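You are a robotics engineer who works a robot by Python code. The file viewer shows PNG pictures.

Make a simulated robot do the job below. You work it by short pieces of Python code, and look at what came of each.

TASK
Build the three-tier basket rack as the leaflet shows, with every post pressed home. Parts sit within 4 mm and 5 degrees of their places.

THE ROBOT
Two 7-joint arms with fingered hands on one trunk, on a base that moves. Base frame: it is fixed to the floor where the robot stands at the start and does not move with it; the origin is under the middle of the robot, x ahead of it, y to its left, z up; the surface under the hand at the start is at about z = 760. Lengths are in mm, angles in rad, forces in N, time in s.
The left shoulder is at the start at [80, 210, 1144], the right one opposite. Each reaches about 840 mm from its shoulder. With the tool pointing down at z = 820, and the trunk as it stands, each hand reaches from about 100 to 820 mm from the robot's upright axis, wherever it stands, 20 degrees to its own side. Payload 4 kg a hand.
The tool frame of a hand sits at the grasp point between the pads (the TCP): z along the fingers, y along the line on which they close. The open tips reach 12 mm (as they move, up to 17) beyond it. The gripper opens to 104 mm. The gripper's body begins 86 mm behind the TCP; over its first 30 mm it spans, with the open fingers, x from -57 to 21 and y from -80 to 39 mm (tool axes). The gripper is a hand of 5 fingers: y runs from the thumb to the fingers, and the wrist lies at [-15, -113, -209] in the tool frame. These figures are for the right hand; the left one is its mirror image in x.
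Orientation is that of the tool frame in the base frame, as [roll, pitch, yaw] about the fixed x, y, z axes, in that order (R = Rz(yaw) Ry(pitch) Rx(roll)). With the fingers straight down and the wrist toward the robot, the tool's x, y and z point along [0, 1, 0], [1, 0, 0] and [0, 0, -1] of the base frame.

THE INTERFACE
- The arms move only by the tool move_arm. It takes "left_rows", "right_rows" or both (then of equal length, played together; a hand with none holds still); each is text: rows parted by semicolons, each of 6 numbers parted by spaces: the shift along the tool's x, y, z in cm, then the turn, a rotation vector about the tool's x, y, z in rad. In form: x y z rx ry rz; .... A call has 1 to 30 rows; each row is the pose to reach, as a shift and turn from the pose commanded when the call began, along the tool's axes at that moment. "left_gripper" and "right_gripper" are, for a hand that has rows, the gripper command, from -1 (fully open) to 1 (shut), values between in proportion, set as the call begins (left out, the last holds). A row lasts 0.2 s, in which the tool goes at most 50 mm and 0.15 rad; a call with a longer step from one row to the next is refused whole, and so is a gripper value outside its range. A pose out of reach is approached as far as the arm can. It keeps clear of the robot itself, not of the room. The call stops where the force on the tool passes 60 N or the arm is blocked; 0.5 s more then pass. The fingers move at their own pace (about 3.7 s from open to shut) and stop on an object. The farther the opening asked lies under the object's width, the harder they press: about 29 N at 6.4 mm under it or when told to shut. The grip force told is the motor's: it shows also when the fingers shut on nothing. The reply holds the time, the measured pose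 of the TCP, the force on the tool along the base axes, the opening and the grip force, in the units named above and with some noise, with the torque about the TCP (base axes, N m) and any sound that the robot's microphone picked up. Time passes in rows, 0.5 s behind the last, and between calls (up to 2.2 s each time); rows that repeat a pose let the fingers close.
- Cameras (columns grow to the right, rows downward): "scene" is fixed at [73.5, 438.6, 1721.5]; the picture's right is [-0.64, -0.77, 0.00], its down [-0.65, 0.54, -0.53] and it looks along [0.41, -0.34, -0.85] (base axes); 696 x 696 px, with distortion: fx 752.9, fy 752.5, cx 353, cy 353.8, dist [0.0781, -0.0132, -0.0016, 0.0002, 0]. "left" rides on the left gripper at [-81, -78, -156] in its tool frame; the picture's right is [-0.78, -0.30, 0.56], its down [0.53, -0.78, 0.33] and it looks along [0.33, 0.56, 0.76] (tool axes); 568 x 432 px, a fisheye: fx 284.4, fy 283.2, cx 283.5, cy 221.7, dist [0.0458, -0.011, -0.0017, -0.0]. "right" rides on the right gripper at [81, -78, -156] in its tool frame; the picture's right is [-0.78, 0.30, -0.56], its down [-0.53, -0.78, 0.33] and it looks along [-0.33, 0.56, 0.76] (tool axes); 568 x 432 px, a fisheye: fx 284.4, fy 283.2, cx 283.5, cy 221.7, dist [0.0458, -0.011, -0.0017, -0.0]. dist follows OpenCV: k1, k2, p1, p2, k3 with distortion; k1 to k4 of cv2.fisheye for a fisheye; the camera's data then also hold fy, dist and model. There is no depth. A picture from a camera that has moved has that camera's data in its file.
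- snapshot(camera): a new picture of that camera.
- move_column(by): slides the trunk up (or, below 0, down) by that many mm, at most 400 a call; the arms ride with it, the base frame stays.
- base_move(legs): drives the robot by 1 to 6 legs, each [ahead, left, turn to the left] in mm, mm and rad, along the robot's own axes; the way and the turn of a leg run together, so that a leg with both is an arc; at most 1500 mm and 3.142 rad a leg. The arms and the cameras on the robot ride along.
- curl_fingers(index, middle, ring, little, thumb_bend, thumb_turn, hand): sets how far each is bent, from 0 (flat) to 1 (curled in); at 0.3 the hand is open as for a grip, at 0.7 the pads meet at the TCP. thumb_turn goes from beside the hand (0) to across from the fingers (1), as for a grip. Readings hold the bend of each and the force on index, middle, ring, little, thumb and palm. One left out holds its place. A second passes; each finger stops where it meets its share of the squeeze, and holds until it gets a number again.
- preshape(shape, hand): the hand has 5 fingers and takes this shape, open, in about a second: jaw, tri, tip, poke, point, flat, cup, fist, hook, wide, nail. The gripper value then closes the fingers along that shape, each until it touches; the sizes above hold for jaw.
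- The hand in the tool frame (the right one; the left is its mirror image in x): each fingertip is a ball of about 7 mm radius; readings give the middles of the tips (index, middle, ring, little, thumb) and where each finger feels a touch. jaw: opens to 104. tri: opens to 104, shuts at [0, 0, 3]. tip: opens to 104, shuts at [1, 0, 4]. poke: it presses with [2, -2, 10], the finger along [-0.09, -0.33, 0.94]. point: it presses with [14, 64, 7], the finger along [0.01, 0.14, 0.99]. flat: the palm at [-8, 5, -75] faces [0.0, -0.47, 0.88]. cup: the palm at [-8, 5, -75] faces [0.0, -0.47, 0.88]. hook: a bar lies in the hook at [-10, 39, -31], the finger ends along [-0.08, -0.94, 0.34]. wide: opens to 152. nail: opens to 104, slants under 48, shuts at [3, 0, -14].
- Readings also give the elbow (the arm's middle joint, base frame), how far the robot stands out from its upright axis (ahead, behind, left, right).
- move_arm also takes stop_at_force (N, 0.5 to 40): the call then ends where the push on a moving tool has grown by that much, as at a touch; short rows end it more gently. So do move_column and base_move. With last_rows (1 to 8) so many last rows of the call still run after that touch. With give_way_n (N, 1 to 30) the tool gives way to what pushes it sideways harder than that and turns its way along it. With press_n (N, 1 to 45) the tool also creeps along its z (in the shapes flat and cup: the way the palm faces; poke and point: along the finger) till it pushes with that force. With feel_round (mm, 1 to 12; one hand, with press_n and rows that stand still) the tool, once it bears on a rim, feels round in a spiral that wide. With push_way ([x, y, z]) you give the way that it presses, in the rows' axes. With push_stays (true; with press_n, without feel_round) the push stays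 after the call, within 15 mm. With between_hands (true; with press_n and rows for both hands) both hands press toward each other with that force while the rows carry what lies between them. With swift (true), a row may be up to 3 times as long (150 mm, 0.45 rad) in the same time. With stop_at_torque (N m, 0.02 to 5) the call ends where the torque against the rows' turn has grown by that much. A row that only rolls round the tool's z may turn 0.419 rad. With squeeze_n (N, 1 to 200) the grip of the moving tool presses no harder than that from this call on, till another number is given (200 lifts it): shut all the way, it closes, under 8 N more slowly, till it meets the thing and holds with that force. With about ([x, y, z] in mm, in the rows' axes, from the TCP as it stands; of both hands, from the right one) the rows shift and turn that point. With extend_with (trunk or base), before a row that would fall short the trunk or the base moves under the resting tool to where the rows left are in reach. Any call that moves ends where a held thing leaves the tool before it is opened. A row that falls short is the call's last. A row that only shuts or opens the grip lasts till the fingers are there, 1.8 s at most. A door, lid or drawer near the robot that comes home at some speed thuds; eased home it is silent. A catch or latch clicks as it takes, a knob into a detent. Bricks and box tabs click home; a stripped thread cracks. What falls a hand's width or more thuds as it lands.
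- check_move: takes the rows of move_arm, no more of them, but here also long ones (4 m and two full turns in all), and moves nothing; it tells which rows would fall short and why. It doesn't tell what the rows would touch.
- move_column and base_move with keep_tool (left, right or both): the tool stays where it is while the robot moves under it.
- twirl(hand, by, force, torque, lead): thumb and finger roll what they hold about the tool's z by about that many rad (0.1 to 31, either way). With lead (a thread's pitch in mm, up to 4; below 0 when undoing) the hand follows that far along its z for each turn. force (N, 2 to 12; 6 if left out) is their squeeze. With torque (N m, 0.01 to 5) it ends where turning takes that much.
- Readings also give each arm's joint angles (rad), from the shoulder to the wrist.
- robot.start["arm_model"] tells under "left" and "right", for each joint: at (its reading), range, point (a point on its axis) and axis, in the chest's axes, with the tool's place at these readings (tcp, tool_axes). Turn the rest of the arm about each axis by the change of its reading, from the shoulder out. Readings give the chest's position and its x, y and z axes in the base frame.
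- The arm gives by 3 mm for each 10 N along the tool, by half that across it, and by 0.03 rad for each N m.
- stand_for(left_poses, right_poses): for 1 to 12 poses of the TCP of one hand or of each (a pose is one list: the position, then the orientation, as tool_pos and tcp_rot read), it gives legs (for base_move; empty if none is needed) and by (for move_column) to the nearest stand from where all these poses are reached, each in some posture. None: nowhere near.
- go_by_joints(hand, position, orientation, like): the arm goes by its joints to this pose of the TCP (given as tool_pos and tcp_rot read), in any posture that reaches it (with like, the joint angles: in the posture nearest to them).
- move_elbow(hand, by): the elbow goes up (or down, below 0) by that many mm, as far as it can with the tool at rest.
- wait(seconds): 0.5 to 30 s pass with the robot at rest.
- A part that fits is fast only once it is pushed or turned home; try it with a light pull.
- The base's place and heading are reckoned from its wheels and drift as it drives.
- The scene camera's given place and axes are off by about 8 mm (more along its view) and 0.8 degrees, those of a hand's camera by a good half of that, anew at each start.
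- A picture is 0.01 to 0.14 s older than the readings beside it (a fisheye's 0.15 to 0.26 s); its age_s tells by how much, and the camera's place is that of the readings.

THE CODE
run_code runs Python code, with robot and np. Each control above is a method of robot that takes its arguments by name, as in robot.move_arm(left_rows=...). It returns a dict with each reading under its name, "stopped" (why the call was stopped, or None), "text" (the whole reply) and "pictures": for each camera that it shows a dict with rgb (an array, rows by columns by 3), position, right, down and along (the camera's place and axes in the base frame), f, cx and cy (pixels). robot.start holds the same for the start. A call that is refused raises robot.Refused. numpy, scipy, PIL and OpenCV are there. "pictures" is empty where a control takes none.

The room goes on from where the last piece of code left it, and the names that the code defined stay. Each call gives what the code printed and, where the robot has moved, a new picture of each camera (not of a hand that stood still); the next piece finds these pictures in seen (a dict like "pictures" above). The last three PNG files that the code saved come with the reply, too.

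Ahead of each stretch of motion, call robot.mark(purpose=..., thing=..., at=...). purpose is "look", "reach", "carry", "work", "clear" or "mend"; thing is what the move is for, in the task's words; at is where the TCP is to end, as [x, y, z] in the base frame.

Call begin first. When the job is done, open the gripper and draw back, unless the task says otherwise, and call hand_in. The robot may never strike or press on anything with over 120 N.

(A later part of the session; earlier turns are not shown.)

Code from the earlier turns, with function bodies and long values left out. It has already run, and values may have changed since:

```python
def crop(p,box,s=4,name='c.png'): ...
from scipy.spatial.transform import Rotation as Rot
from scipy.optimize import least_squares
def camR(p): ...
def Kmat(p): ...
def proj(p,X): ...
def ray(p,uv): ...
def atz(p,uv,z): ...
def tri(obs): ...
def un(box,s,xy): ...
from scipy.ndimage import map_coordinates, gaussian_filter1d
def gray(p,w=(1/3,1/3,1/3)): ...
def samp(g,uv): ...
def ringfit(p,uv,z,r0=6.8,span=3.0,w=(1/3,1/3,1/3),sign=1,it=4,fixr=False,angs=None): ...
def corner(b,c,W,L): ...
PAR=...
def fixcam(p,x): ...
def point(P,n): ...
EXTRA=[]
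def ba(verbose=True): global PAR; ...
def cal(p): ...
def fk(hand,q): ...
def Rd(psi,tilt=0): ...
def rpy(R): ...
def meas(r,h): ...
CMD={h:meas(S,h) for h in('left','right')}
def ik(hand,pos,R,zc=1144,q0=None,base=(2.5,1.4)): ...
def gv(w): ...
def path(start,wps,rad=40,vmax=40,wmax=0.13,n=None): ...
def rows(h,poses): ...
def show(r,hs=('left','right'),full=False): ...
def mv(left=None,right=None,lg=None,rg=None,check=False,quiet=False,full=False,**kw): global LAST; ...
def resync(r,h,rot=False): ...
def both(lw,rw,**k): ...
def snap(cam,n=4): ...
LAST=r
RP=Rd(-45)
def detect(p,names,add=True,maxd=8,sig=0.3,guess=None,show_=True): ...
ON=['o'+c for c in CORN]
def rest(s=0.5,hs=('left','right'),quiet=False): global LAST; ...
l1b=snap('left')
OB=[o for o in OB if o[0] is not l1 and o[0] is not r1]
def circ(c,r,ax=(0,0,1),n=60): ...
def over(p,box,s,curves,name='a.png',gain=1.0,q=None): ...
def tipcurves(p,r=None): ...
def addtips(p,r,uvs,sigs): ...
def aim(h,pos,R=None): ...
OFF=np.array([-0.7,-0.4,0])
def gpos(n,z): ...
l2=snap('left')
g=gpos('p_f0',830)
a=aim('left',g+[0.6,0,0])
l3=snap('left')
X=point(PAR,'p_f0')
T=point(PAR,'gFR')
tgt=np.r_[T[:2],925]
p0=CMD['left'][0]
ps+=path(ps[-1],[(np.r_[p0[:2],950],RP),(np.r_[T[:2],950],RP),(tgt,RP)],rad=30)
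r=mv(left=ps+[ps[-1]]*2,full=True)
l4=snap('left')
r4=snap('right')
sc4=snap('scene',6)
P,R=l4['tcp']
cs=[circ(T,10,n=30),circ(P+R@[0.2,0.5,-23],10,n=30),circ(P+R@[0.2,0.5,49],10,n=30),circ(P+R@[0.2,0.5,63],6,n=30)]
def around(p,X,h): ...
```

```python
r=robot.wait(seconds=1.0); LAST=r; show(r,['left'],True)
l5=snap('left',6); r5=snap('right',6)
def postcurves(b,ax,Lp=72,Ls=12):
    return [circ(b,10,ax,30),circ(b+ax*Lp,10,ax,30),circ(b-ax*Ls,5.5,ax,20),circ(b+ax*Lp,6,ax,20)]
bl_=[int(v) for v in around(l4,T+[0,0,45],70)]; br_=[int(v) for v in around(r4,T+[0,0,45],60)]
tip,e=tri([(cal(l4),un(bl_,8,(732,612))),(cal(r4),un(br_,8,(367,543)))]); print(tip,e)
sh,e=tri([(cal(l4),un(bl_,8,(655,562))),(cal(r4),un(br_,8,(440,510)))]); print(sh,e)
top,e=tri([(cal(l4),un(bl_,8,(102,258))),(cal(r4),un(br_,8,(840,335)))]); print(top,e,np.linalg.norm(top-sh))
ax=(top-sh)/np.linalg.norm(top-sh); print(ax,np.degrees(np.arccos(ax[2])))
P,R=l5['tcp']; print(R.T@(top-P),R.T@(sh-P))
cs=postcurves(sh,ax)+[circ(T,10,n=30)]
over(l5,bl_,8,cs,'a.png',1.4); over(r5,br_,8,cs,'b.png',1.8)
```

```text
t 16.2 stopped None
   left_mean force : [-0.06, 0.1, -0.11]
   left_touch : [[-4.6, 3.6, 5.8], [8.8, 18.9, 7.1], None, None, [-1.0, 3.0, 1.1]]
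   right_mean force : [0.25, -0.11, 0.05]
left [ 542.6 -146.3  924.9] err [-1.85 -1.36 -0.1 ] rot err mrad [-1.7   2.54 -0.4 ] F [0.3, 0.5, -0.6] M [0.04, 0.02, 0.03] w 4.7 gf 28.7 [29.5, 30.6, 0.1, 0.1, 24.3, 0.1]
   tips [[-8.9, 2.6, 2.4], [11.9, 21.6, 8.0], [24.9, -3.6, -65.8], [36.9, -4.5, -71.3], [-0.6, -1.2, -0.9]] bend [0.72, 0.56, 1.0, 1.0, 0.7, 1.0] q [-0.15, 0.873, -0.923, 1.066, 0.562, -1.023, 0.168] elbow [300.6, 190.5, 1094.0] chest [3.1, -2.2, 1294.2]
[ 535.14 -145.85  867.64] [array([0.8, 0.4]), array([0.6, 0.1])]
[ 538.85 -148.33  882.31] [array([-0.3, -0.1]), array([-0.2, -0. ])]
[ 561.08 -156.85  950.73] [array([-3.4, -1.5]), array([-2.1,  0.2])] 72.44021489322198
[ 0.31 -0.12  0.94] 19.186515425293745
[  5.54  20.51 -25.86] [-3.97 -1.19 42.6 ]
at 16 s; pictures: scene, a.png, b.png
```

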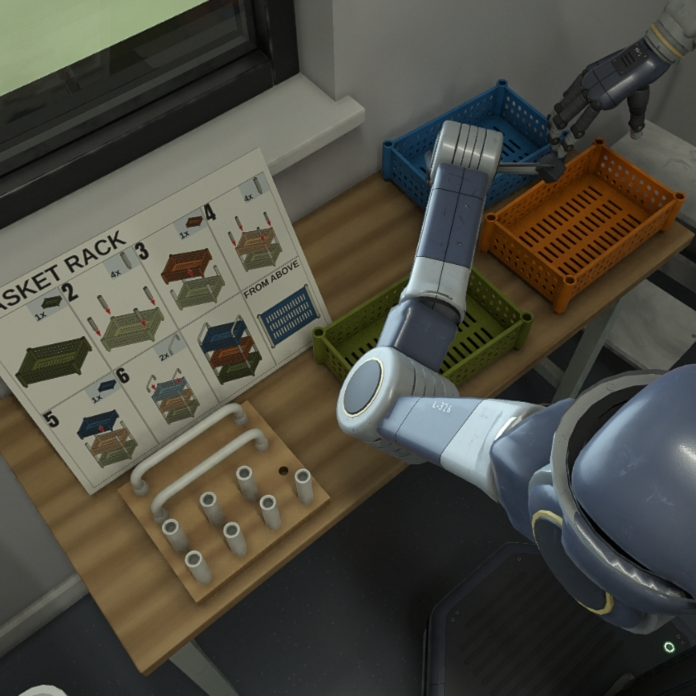

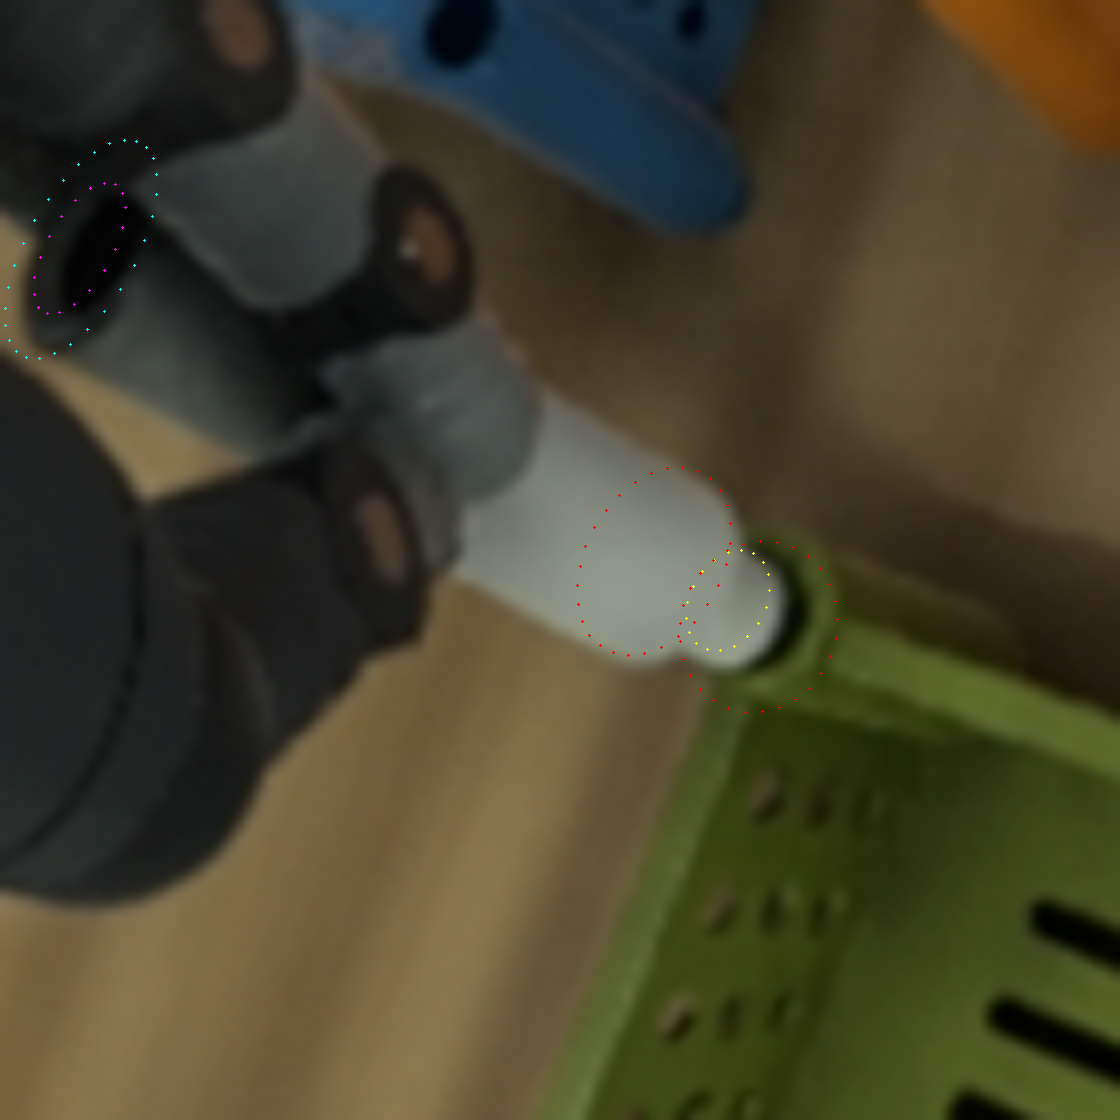

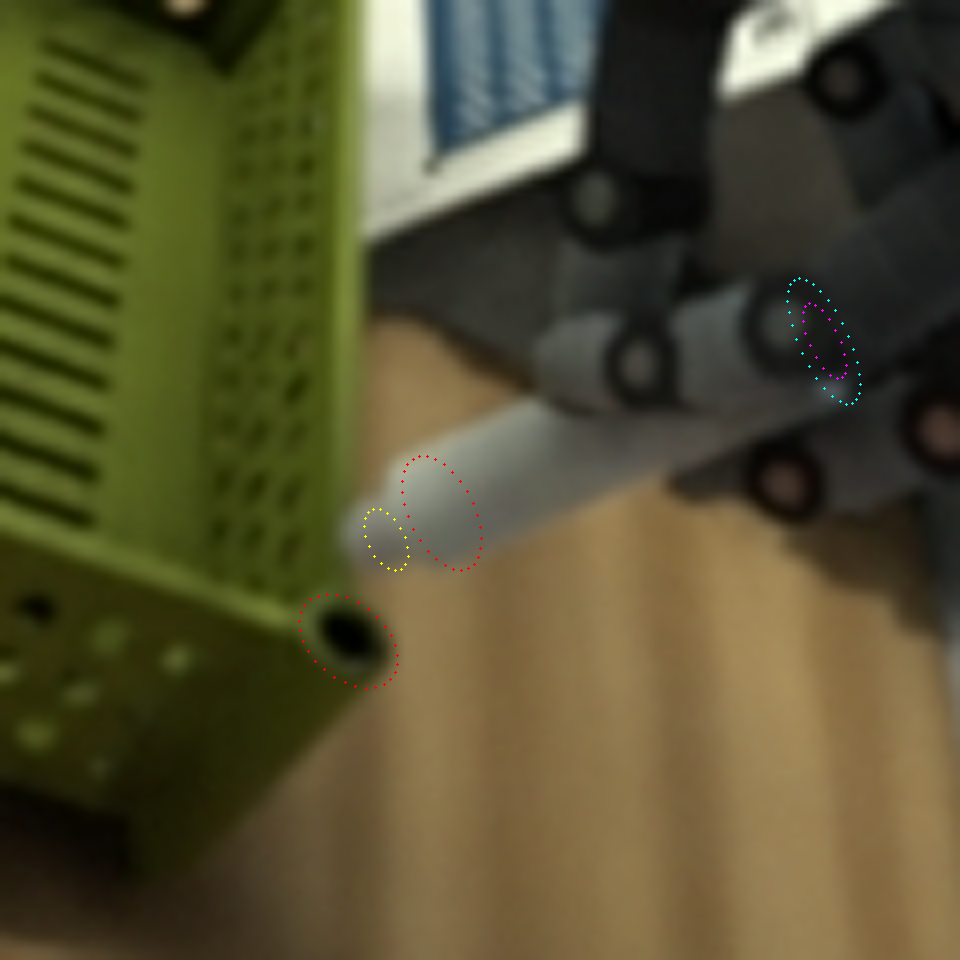

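```python
from scipy.ndimage import spline_filter
def coefs(p):
    if '_c' not in p: p['_c']=[spline_filter(np.sqrt(p['rgb'][...,k].astype(float)+4)*16,3) for k in range(3)]
    return p['_c']
def edges(p,uv,nrm,span=3.0):
    ts=np.arange(-span,span+.01,0.1)
    Q=(uv[:,None,:]+nrm[:,None,:]*ts[None,:,None]).reshape(-1,2)
    v=np.stack([map_coordinates(c,[Q[:,1],Q[:,0]],order=3,prefilter=False,mode='nearest') for c in coefs(p)],-1).reshape(len(uv),len(ts),3)
    v=(v/16)**2
    d=np.linalg.norm(gaussian_filter1d(v,4,axis=1,order=1,mode='nearest'),axis=2)*10
    dd=d*np.exp(-0.5*(ts/(1.2*span))**2)
    j=dd.argmax(1); st=d[np.arange(len(uv)),j]
    H,W=p['rgb'].shape[:2]
    ok=(j>2)&(j<len(ts)-3)&(st>3)&(uv[:,0]>2)&(uv[:,1]>2)&(uv[:,0]<W-3)&(uv[:,1]<H-3)
    return uv+nrm*ts[j][:,None],ok,st
def side_pts(q,b,ax,r,ss,sides=(1,-1)):
    """silhouette points and tangents of a cylinder"""
    v=q['position']-b; v=v-ax*(v@ax); D=np.linalg.norm(v); v/=D; w=np.cross(ax,v); c=r/D; s_=np.sqrt(1-c*c)
    P=[b+ax*s+r*(c*v+sg*s_*w) for sg in sides for s in ss]
    return np.array(P),np.tile(ax,(len(P),1))
def arc_pts(q,c,ax,r,a0,a1,n):
    """angle 0 faces the camera"""
    v=q['position']-c; v=v-ax*(v@ax); v/=np.linalg.norm(v); w=np.cross(ax,v); t=np.radians(np.linspace(a0,a1,n))
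    return c+r*(np.outer(np.cos(t),v)+np.outer(np.sin(t),w)),-np.outer(np.sin(t),v)+np.outer(np.cos(t),w)
def cat(L): return np.vstack([l[0] for l in L]),np.vstack([l[1] for l in L])
def efit(views,x0,prior=None,spans=(4,2.5,1.6,1.6),sig=0.35):
    """views: (pic, camera, fn(x,camera)->(pts,tangents))"""
    x=np.array(x0,float)
    for sp in spans:
        D=[]
        for p,q,fn in views:
            P,Tn=fn(x,q); uv=proj(q,P); t=proj(q,P+Tn*0.2)-uv; t/=np.linalg.norm(t,axis=1)[:,None]; n=np.c_[-t[:,1],t[:,0]]
            e,ok,st=edges(p,uv,n,sp); D.append((e,n,ok))
        def res(x):
            r=[(((proj(q,fn(x,q)[0])-e)*n).sum(1)/sig)[ok] for (p,q,fn),(e,n,ok) in zip(views,D)]
            if prior: r.append(np.atleast_1d(prior(x)))
            return np.concatenate(r)
        s=least_squares(res,x,loss='cauchy',f_scale=1.5 if sp<3 else 4,x_scale='jac'); x=s.x
    r=res(x); sd=np.sqrt(np.diag(np.linalg.pinv(s.jac.T@s.jac)))
    return x,sd,(np.median(abs(r))*sig,np.mean(abs(r)<2),len(r))
def axof(x): 
    a=np.array([x[0],x[1],1.]); return a/np.linalg.norm(a)
def locate(p,names,q=None,sp=(1.2,0.003),verbose=True):
    """refine a hand camera's pose on known rings"""
    o=detect(p,names,add=False,show_=False); q0=cal(p)
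    if not o: return q0
    X=[point(PAR,n) for n in o]; U=np.array(list(o.values()))
    f=lambda x:np.r_[((proj(fixcam(q0,x),X)-U)/0.3).ravel(),x[:3]/sp[0],x[3:]/sp[1]]
    s=least_squares(f,np.zeros(6),x_scale='jac',loss='soft_l1',f_scale=2); q=fixcam(q0,s.x)
    if verbose: print(p['cam'],'located on',list(o),'shift',q['position']-q0['position'],'mrad',s.x[3:]*1e3,'res',np.abs(f(s.x)[:-6]).max().round(1)*0.3)
    return q
detect(l5,['gNR','oNL','oFL','oNR','uNL'])
ba()
ql=locate(l5,['gNR','oNL','oFL','oNR','uNL']); qr=locate(r5,['gNR','gFR']+ON+['uNR'])
def fl(x,q):
    b=x[:3]; a=axof(x[3:5]); Lp,Ls,rs=x[5:8]
    return cat([side_pts(q,b,a,10,np.arange(1,20,2.)),side_pts(q,b,a,10,np.arange(50,68,2.),sides=(-1,)),arc_pts(q,b,a,10,45,90,5),arc_pts(q,b,a,10,-90,-55,4),arc_pts(q,b-a*Ls,a,rs,-80,80,14),arc_pts(q,b+a*Lp,a,6,-230,40,22),arc_pts(q,b+a*Lp,a,10,-170,-100,8)])
def fr(x,q):
    b=x[:3]; a=axof(x[3:5]); Lp,Ls,rs=x[5:8]
    return cat([side_pts(q,b,a,10,np.arange(1,22,2.)),side_pts(q,b,a,10,np.arange(22,64,3.),sides=(1,)),arc_pts(q,b,a,10,-90,-45,5),arc_pts(q,b,a,10,55,90,4),arc_pts(q,b-a*Ls,a,rs,-80,80,10)])
x0=np.r_[sh-ax*1.5,ax[:2]/ax[2],72,14,5.7]
x,sd,qq=efit([(l5,ql,fl),(r5,qr,fr)],x0,prior=lambda x:(x[5:]-[72,14,5.7])/[3,3,.5])
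print(x,sd,qq); print(x[3:5]*1e3,sd[3:5]*1e3)
over(l5,bl_,8,[fl(x,ql)[0]],'a.png',1.4,q=ql); over(r5,br_,8,[fr(x,qr)[0]],'b.png',1.8,q=qr)
```

```text
gNR left [509.58 350.19] d [ 1.1  -1.81] r 7.43 rms 0.70 in 1.00 xy [ 384.41 -140.41] rej
oNL left [529.55 227.6 ] d [ 0.55 -1.77] r 6.26 rms 0.33 in 1.00 xy [ 390.07 -235.35] OK
oFL left [355.59 199.12] d [ 0.36 -2.03] r 6.22 rms 0.32 in 1.00 xy [ 550.39 -234.29] OK
oNR left [518.39  26.72] d [ 0.03 -1.5 ] r 5.86 rms 0.30 in 1.00 xy [ 392.51 -486.77] OK
uNL left [295.16 213.86] d [ 0.08 -1.71] r 5.92 rms 0.20 in 1.00 xy [ 614.74 -207.67] OK
rms 0.44
scene [ 4.43 -3.3  -9.28 -8.29 -4.16  1.54] +- [1.99 1.71 1.64 1.51 1.92 1.16]
left [ 1.59  0.64 -1.68 -8.11 -4.52  5.15] +- [0.62 0.67 1.16 1.96 1.72 1.35]
right [-3.32 -3.55 -7.76  6.31 -2.28 -2.25] +- [1.12 1.02 1.27 2.42 2.88 1.52]
WL [159.99 250.2 ] +- [0.26 0.35]
zb [843.57] +- [1.19]
zp [853.9] +- [1.39]
g [468.92 -17.31 -38.04] +- [0.62 0.48 1.33]
o [ 471.05 -358.77    9.96] +- [0.67 0.6  1.45]
u [ 685.94 -336.41  -63.03] +- [0.8  0.67 2.09]
bNR [372.49 230.66 779.26] +- [1.01 0.73 3.52]
bFR [562.59 230.9  779.26] +- [2.19 1.15 3.53]
p_n0 [392.15 256.07] +- [0.75 0.52]
p_f0 [442.03 256.05] +- [0.83 0.5 ]
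p_n1 [391.86 309.5 ] +- [0.74 0.51]
p_f1 [442.21 309.45] +- [0.84 0.54]
p_n2 [391.71 362.78] +- [0.81 0.6 ]
p_f2 [442.   363.04] +- [0.84 0.59]
p_n3 [391.62 416.11] +- [0.83 0.65]
p_f3 [441.91 416.17] +- [0.9  0.65]
left located on ['oNL', 'oFL', 'oNR', 'uNL'] shift [ 0.13  0.28 -0.3 ] mrad [-1.38  0.29  0.08] res 0.21
right located on ['gNR', 'oNL', 'oFL', 'oFR', 'oNR', 'uNR'] shift [ 0.45 -0.14  0.01] mrad [-1.22  0.92 -0.96] res 0.21
[ 538.77 -146.64  879.69    0.31   -0.15   72.43   13.61    5.52] [0.12 0.07 0.25 0.01 0.   0.32 0.39 0.2 ] (np.float64(0.19552928582270024), np.float64(0.9428571428571428), 140)
[ 314.23 -149.27] [6.07 1.75]
at 16 s; pictures: a.png, b.png
```

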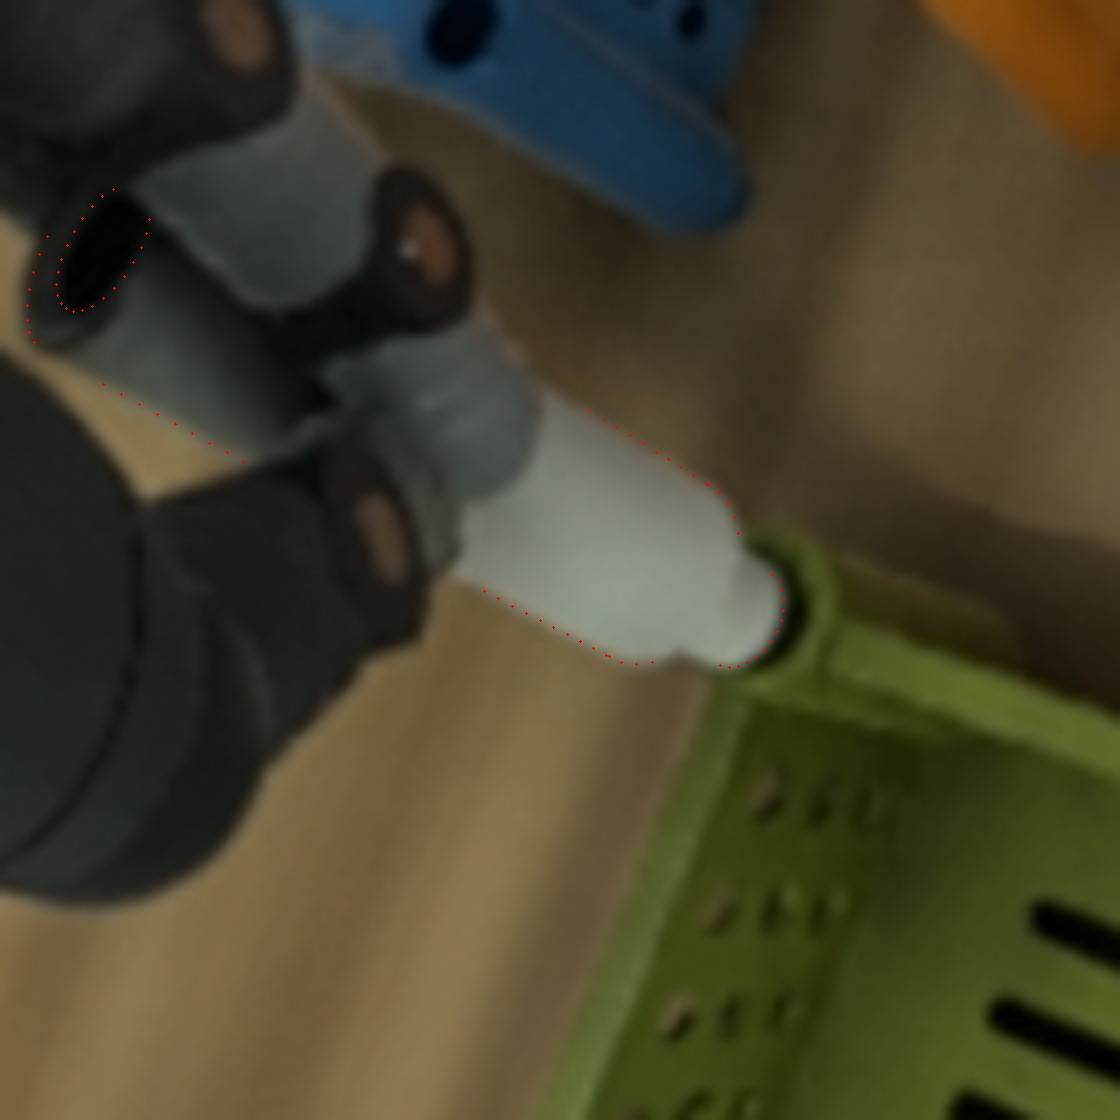

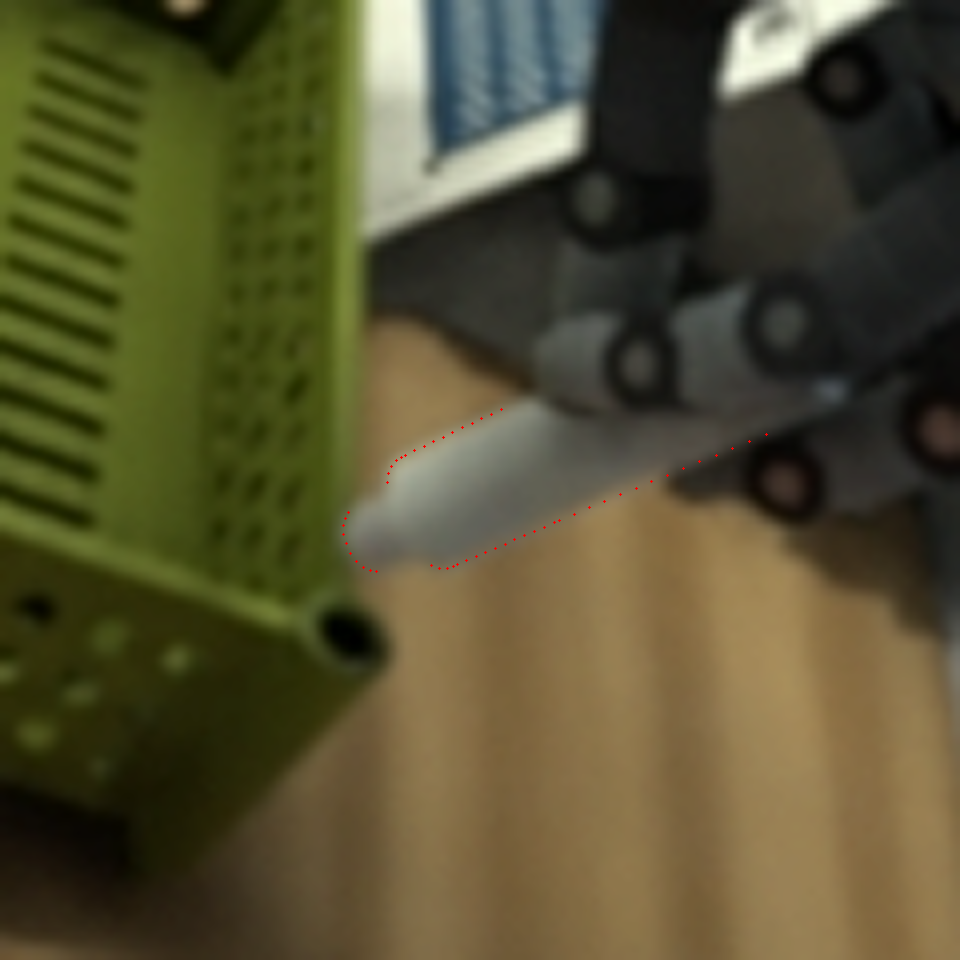

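```python
def align(a,b=(0,0,1)):
    c=np.cross(a,b); n=np.linalg.norm(c)
    return Rot.from_rotvec(c/max(n,1e-12)*np.arctan2(n,np.dot(a,b))).as_matrix()
def carry_to(h,b,a,btgt):
    dR=align(a); p,R=meas(LAST,h); e=p-CMD[h][0]
    return (np.array(btgt)+dR@(p-b)-e, dR@CMD[h][1])
T=point(PAR,'gFR'); b=x[:3]; a=axof(x[3:5])
P,R=meas(LAST,'left'); inb=R.T@(b-P); ina=R.T@a
goal=carry_to('left',b,a,T+[0,0,14+9])
ps=path(CMD['left'],[goal],wmax=0.1)
c=mv(left=ps,check=True)
if 'every row is in reach' in c['text']:
    robot.mark(purpose='mend',thing='post',at=goal[0].tolist())
    r=mv(left=ps+[ps[-1]]*2,full=True)
    l6=snap('left',6); r6=snap('right',6)
    ql=locate(l6,['gNR','oNL','oFL','oNR','uNL']); qr=locate(r6,['gNR']+ON+['uNR'])
    P,R=meas(LAST,'left'); b=P+R@inb; a=R@ina
    x,sd,qq=efit([(l6,ql,fl),(r6,qr,fr)],np.r_[b,a[:2]/a[2],x[5:]],prior=lambda x:(x[5:]-[72.4,13.7,5.6])/[.5,.5,.2])
    print(x,sd,qq); print(x[3:5]*1e3,sd[3:5]*1e3,'tip-T',x[:3]-axof(x[3:5])*14-T)
    over(l6,around(l6,T+[0,0,45],70),8,[fl(x,ql)[0],circ(T,10,n=30)],'a.png',1.4,q=ql); over(r6,br_,8,[fr(x,qr)[0],circ(T,10,n=30)],'b.png',1.8,q=qr)
```

```text
every row is in reach
left fingertips at the last pose, as now bent (base frame): [[531.0, -148.0, 909.0], [559.0, -148.0, 912.0], [530.0, -110.0, 975.0], [536.0, -100.0, 981.0], [534.0, -139.0, 912.0]]
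t 17.7 stopped None
   left_mean force : [0.0, -0.15, 0.08]
   left_touch : [[-5.2, 4.3, 6.6], [8.7, 18.7, 6.6], None, None, [-0.9, 3.5, 1.0]]
   right_mean force : [0.09, 0.4, -0.18]
   left joints allow a turn about the tool's z of : [1.92, -2.269]
left [ 535.6 -139.9  912.3] err [-0.59 -2.68  1.85] rot err mrad [ 2.71 -3.83  0.86] F [0.3, 0.4, 0.0] M [-0.01, -0.01, 0.04] w 4.5 gf 28.7 [29.7, 30.7, 0.0, 0.0, 24.6, 0.0]
   tips [[-8.9, 2.6, 2.4], [11.9, 21.6, 8.0], [24.9, -3.6, -65.8], [36.9, -4.5, -71.3], [-0.6, -1.2, -0.9]] bend [0.72, 0.56, 1.0, 1.0, 0.7, 1.0] q [0.005, 0.599, -1.012, 1.297, 0.161, -0.709, 0.272] elbow [238.4, 228.1, 1039.9] chest [2.9, -1.1, 1293.5]
left located on ['oNL', 'oFL', 'oNR'] shift [ 0.44 -0.42  1.15] mrad [-0.57  1.03 -1.66] res 0.36
right located on ['gNR', 'oNL', 'oFL', 'oFR', 'oNR', 'uNR'] shift [ 0.28 -0.01  0.15] mrad [-0.74  0.67 -0.89] res 0.18
[ 545.83 -147.4   868.55   -0.      0.     71.74   13.83    5.7 ] [0.17 0.07 0.31 0.01 0.   0.36 0.32 0.15] (np.float64(0.21692705106076599), np.float64(0.920863309352518), 139)
[-4.36  1.03] [5.04 1.6 ] tip-T [ 1.79 -2.05 10.98]
at 18 s; pictures: scene, left, a.png, b.png
```

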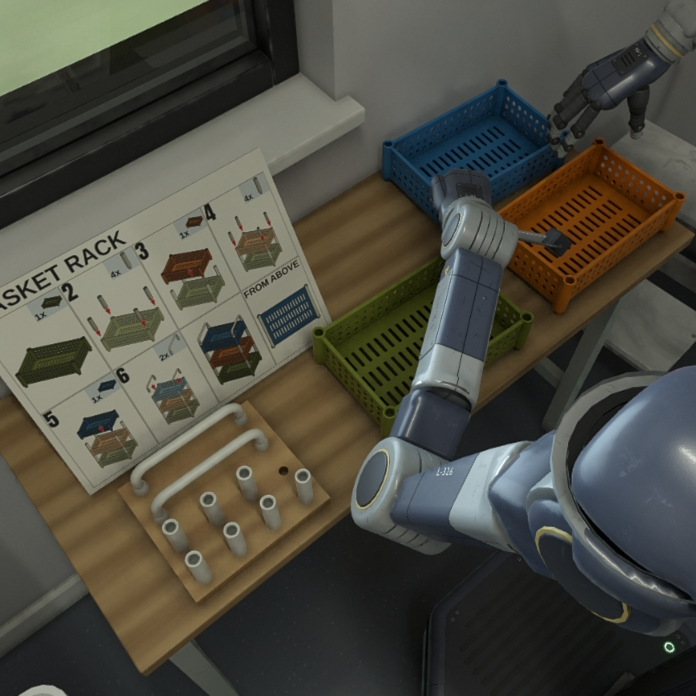

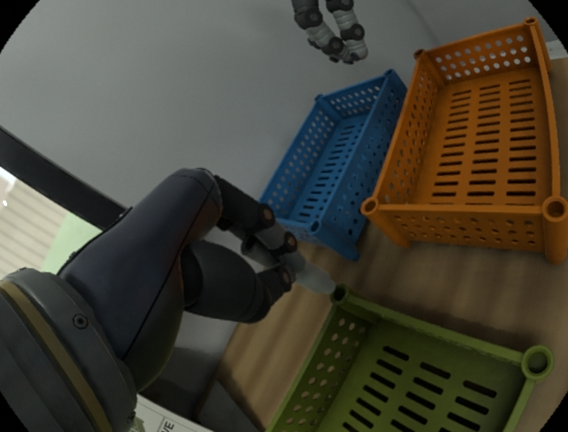

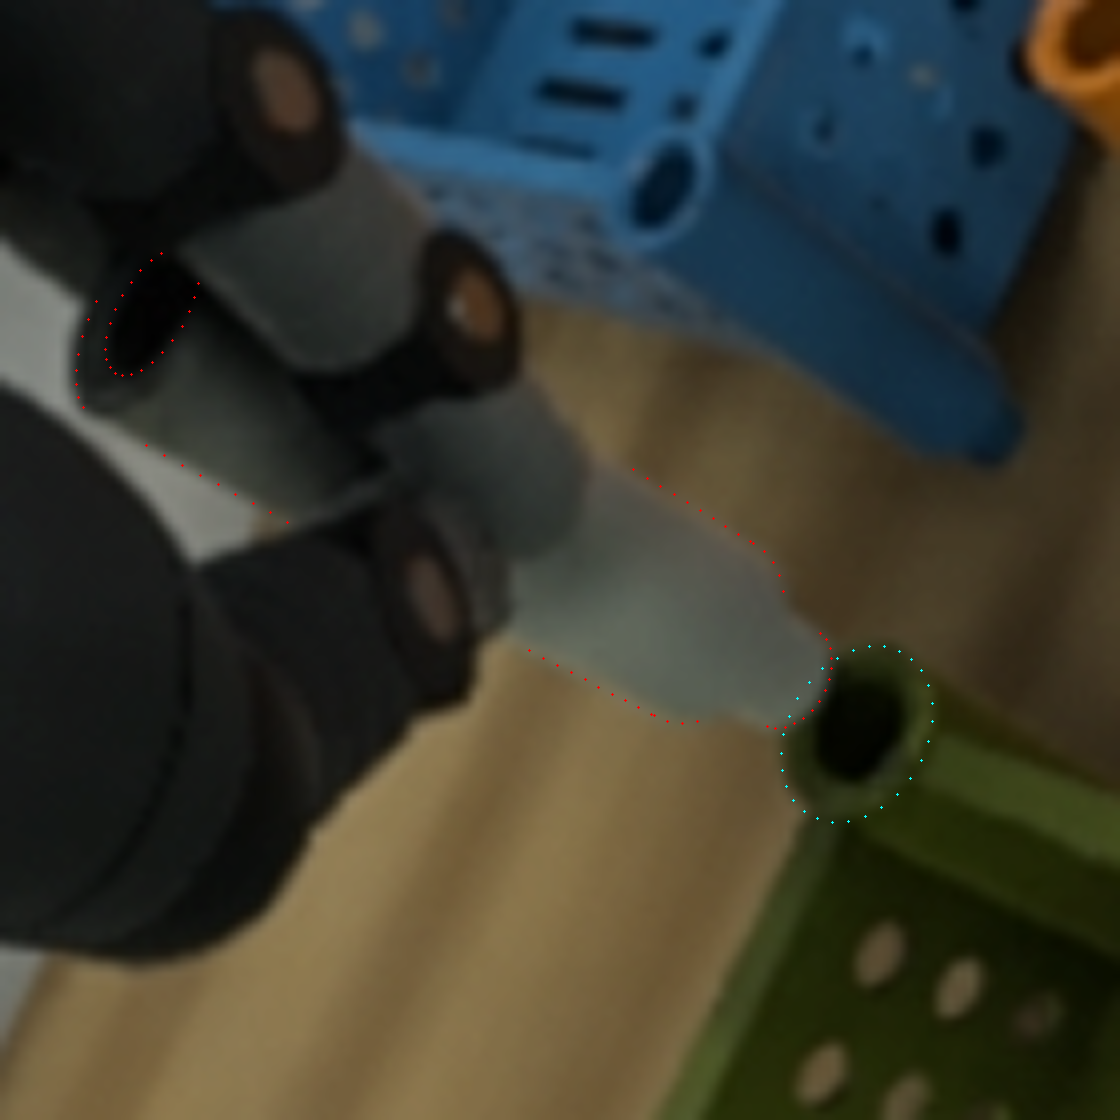

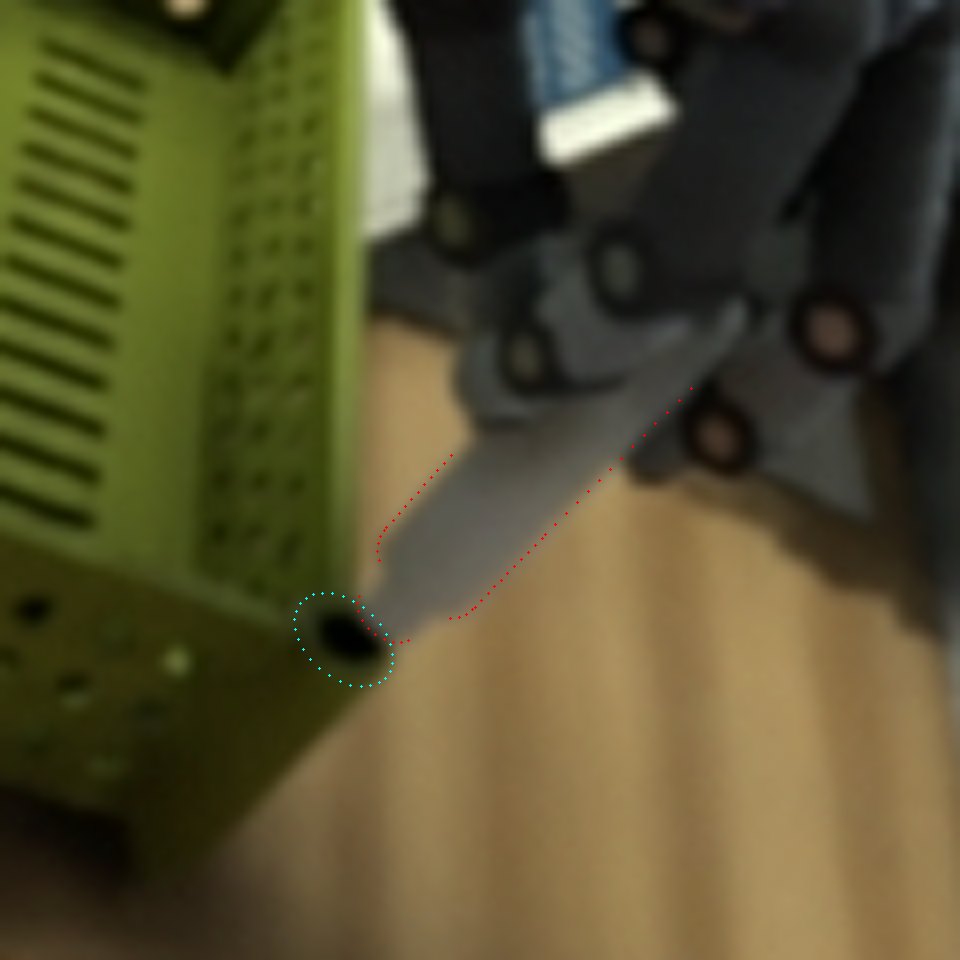

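```python
d=x[:3]-axof(x[3:5])*14-T
p0,R0=CMD['left']; P6,R6=meas(LAST,'left'); inb=R6.T@(x[:3]-P6); ina=R6.T@axof(x[3:5])
zhome=p0[2]-d[2]-14; print('zhome cmd',zhome)
xy=p0[:2]-d[:2]
robot.mark(purpose='carry',thing='post',at=[*xy,zhome])
ps=[(np.r_[xy,z],R0) for z in np.arange(p0[2]-5,zhome-2,-3)]
r=mv(left=ps,stop_at_force=6,full=True)
def look2(T,names=['gNR','oNL','oFL','oNR','uNL']):
    global x,ql,qr,lp,rp
    lp=snap('left',6); rp=snap('right',6)
    ql=locate(lp,names); qr=locate(rp,['gNR']+ON+['uNR'])
    P,R=meas(LAST,'left'); b=P+R@inb; a=R@ina
    print('by pose: shoulder-T',b-T)
    cs=postcurves(b,a,72.4,14)
    over(lp,around(lp,T+[0,0,45],70),7,cs,'a.png',1.4,q=ql); over(rp,around(rp,T+[0,0,45],60),7,cs,'b.png',1.8,q=qr)
look2(T)
```

```text
zhome cmd 885.4690944433274
t 20.1 stopped stopped in row 8 (left hand): the force on the tool changed by as much as was asked; the commanded pose now lies on the row's line, as far along as the tool got
   left_touch : [[-5.1, 4.3, 5.6], [9.1, 18.7, 7.3], None, None, [-1.3, 3.0, 1.2]]
   left joints allow a turn about the tool's z of : [1.92, -2.269]
   heard : snap
   stopped in row 8 (left hand) : the force on the tool changed by as much as was asked; the commanded pose now lies on the row's line, as far along as the tool got
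left [ 533.7 -139.   890. ] err [-0.7  -3.83  5.55] rot err mrad [-0.77 -6.   -0.59] F [0.0, -0.3, -0.3] M [0.02, 0.08, 0.0] w 4.2 gf 29.4 [31.7, 30.9, 0.1, 0.0, 24.2, 0.0]
   tips [[-8.9, 2.6, 2.4], [11.9, 21.6, 8.0], [24.9, -3.6, -65.8], [36.9, -4.5, -71.3], [-0.6, -1.2, -0.9]] bend [0.72, 0.56, 1.0, 1.0, 0.7, 1.0] q [-0.002, 0.571, -1.009, 1.25, 0.138, -0.646, 0.274] elbow [231.8, 224.2, 1033.4] chest [2.9, -1.0, 1293.4]
left located on ['gNR', 'oNL', 'oFL', 'uNL'] shift [-0.43  1.14  1.08] mrad [-0.39  1.75 -1.16] res 2.07
right located on ['gNR', 'oNL', 'oFL', 'oFR', 'oNR', 'uNR'] shift [ 0.71 -0.52 -0.43] mrad [ 0.31  0.23 -0.64] res 0.48
by pose: shoulder-T [-0.09 -1.3   2.73]
at 20 s; pictures: scene, left, a.png, b.png
```

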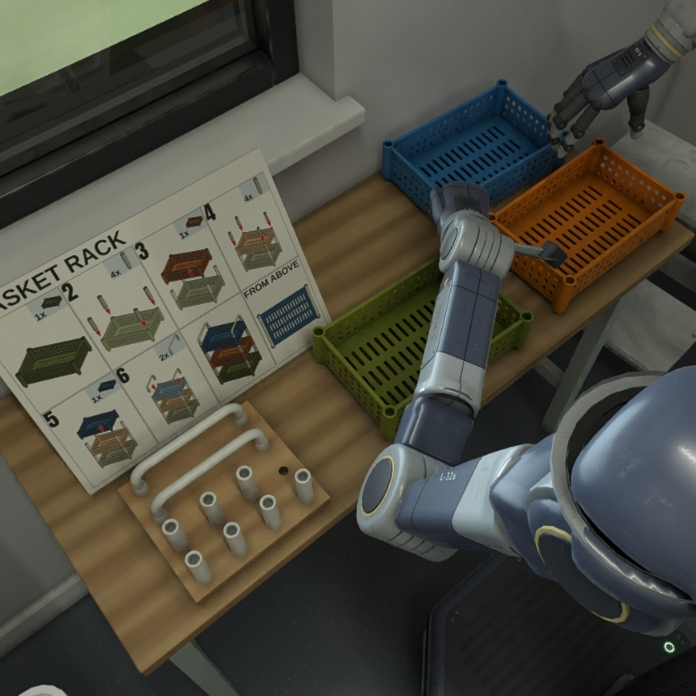

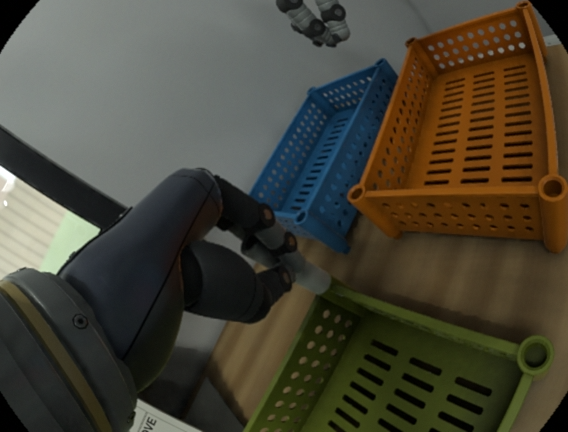

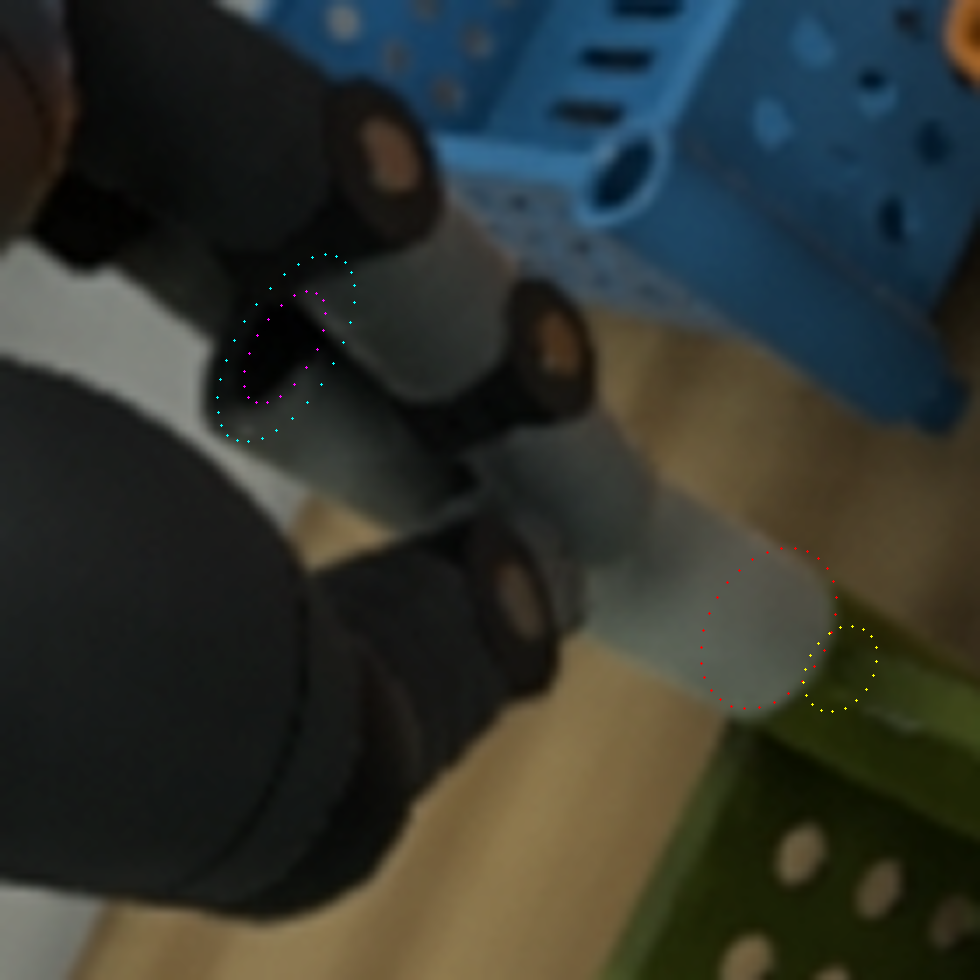

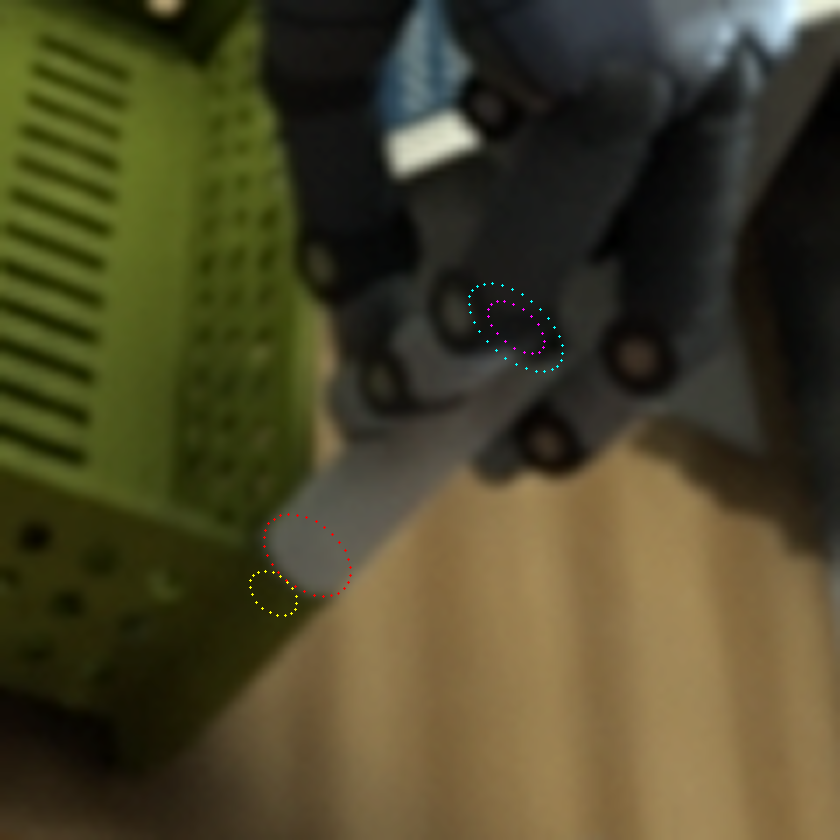

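```python
p0,R0=CMD['left']
robot.mark(purpose='work',thing='post',at=(p0-[0,0,3]).tolist())
r=mv(left=[(p0-[0,0,z],R0) for z in np.arange(1.5,10,1.5)],stop_at_force=15,full=True)
look2(T,['oNL','oFL','oNR','uNL'])
```

```text
t 21.4 stopped None
   left_touch : [[-6.4, 4.0, 6.1], [8.7, 19.4, 6.2], None, None, [-2.0, 2.1, 1.2]]
   left joints allow a turn about the tool's z of : [1.92, -2.269]
left [ 533.6 -138.8  889.5] err [-0.1  0.2  8.5] rot err mrad [ -7.74 -10.32  -3.47] F [0.3, -0.7, 11.2] M [-0.1, 0.05, 0.0] w 4.2 gf 28.8 [29.7, 29.4, 0.0, 0.0, 25.0, 0.0]
   tips [[-8.9, 2.6, 2.4], [11.9, 21.6, 8.0], [24.9, -3.6, -65.8], [36.9, -4.5, -71.3], [-0.2, 0.4, -1.2]] bend [0.72, 0.56, 1.0, 1.0, 0.7, 1.0] q [0.002, 0.565, -1.007, 1.244, 0.134, -0.628, 0.272] elbow [229.8, 227.9, 1033.9] chest [1.7, -1.3, 1293.9]
left located on ['oNL', 'oFL'] shift [ 0.41 -0.18  0.34] mrad [-2.52 -0.34 -2.24] res 0.18
right located on ['gNR', 'oNL', 'oFL', 'oFR', 'oNR', 'uNR'] shift [ 1.05 -0.57 -0.52] mrad [ 0.2  -0.44 -2.18] res 0.27
by pose: shoulder-T [-0.02 -1.44  2.33]
at 21 s; pictures: scene, a.png, b.png
```

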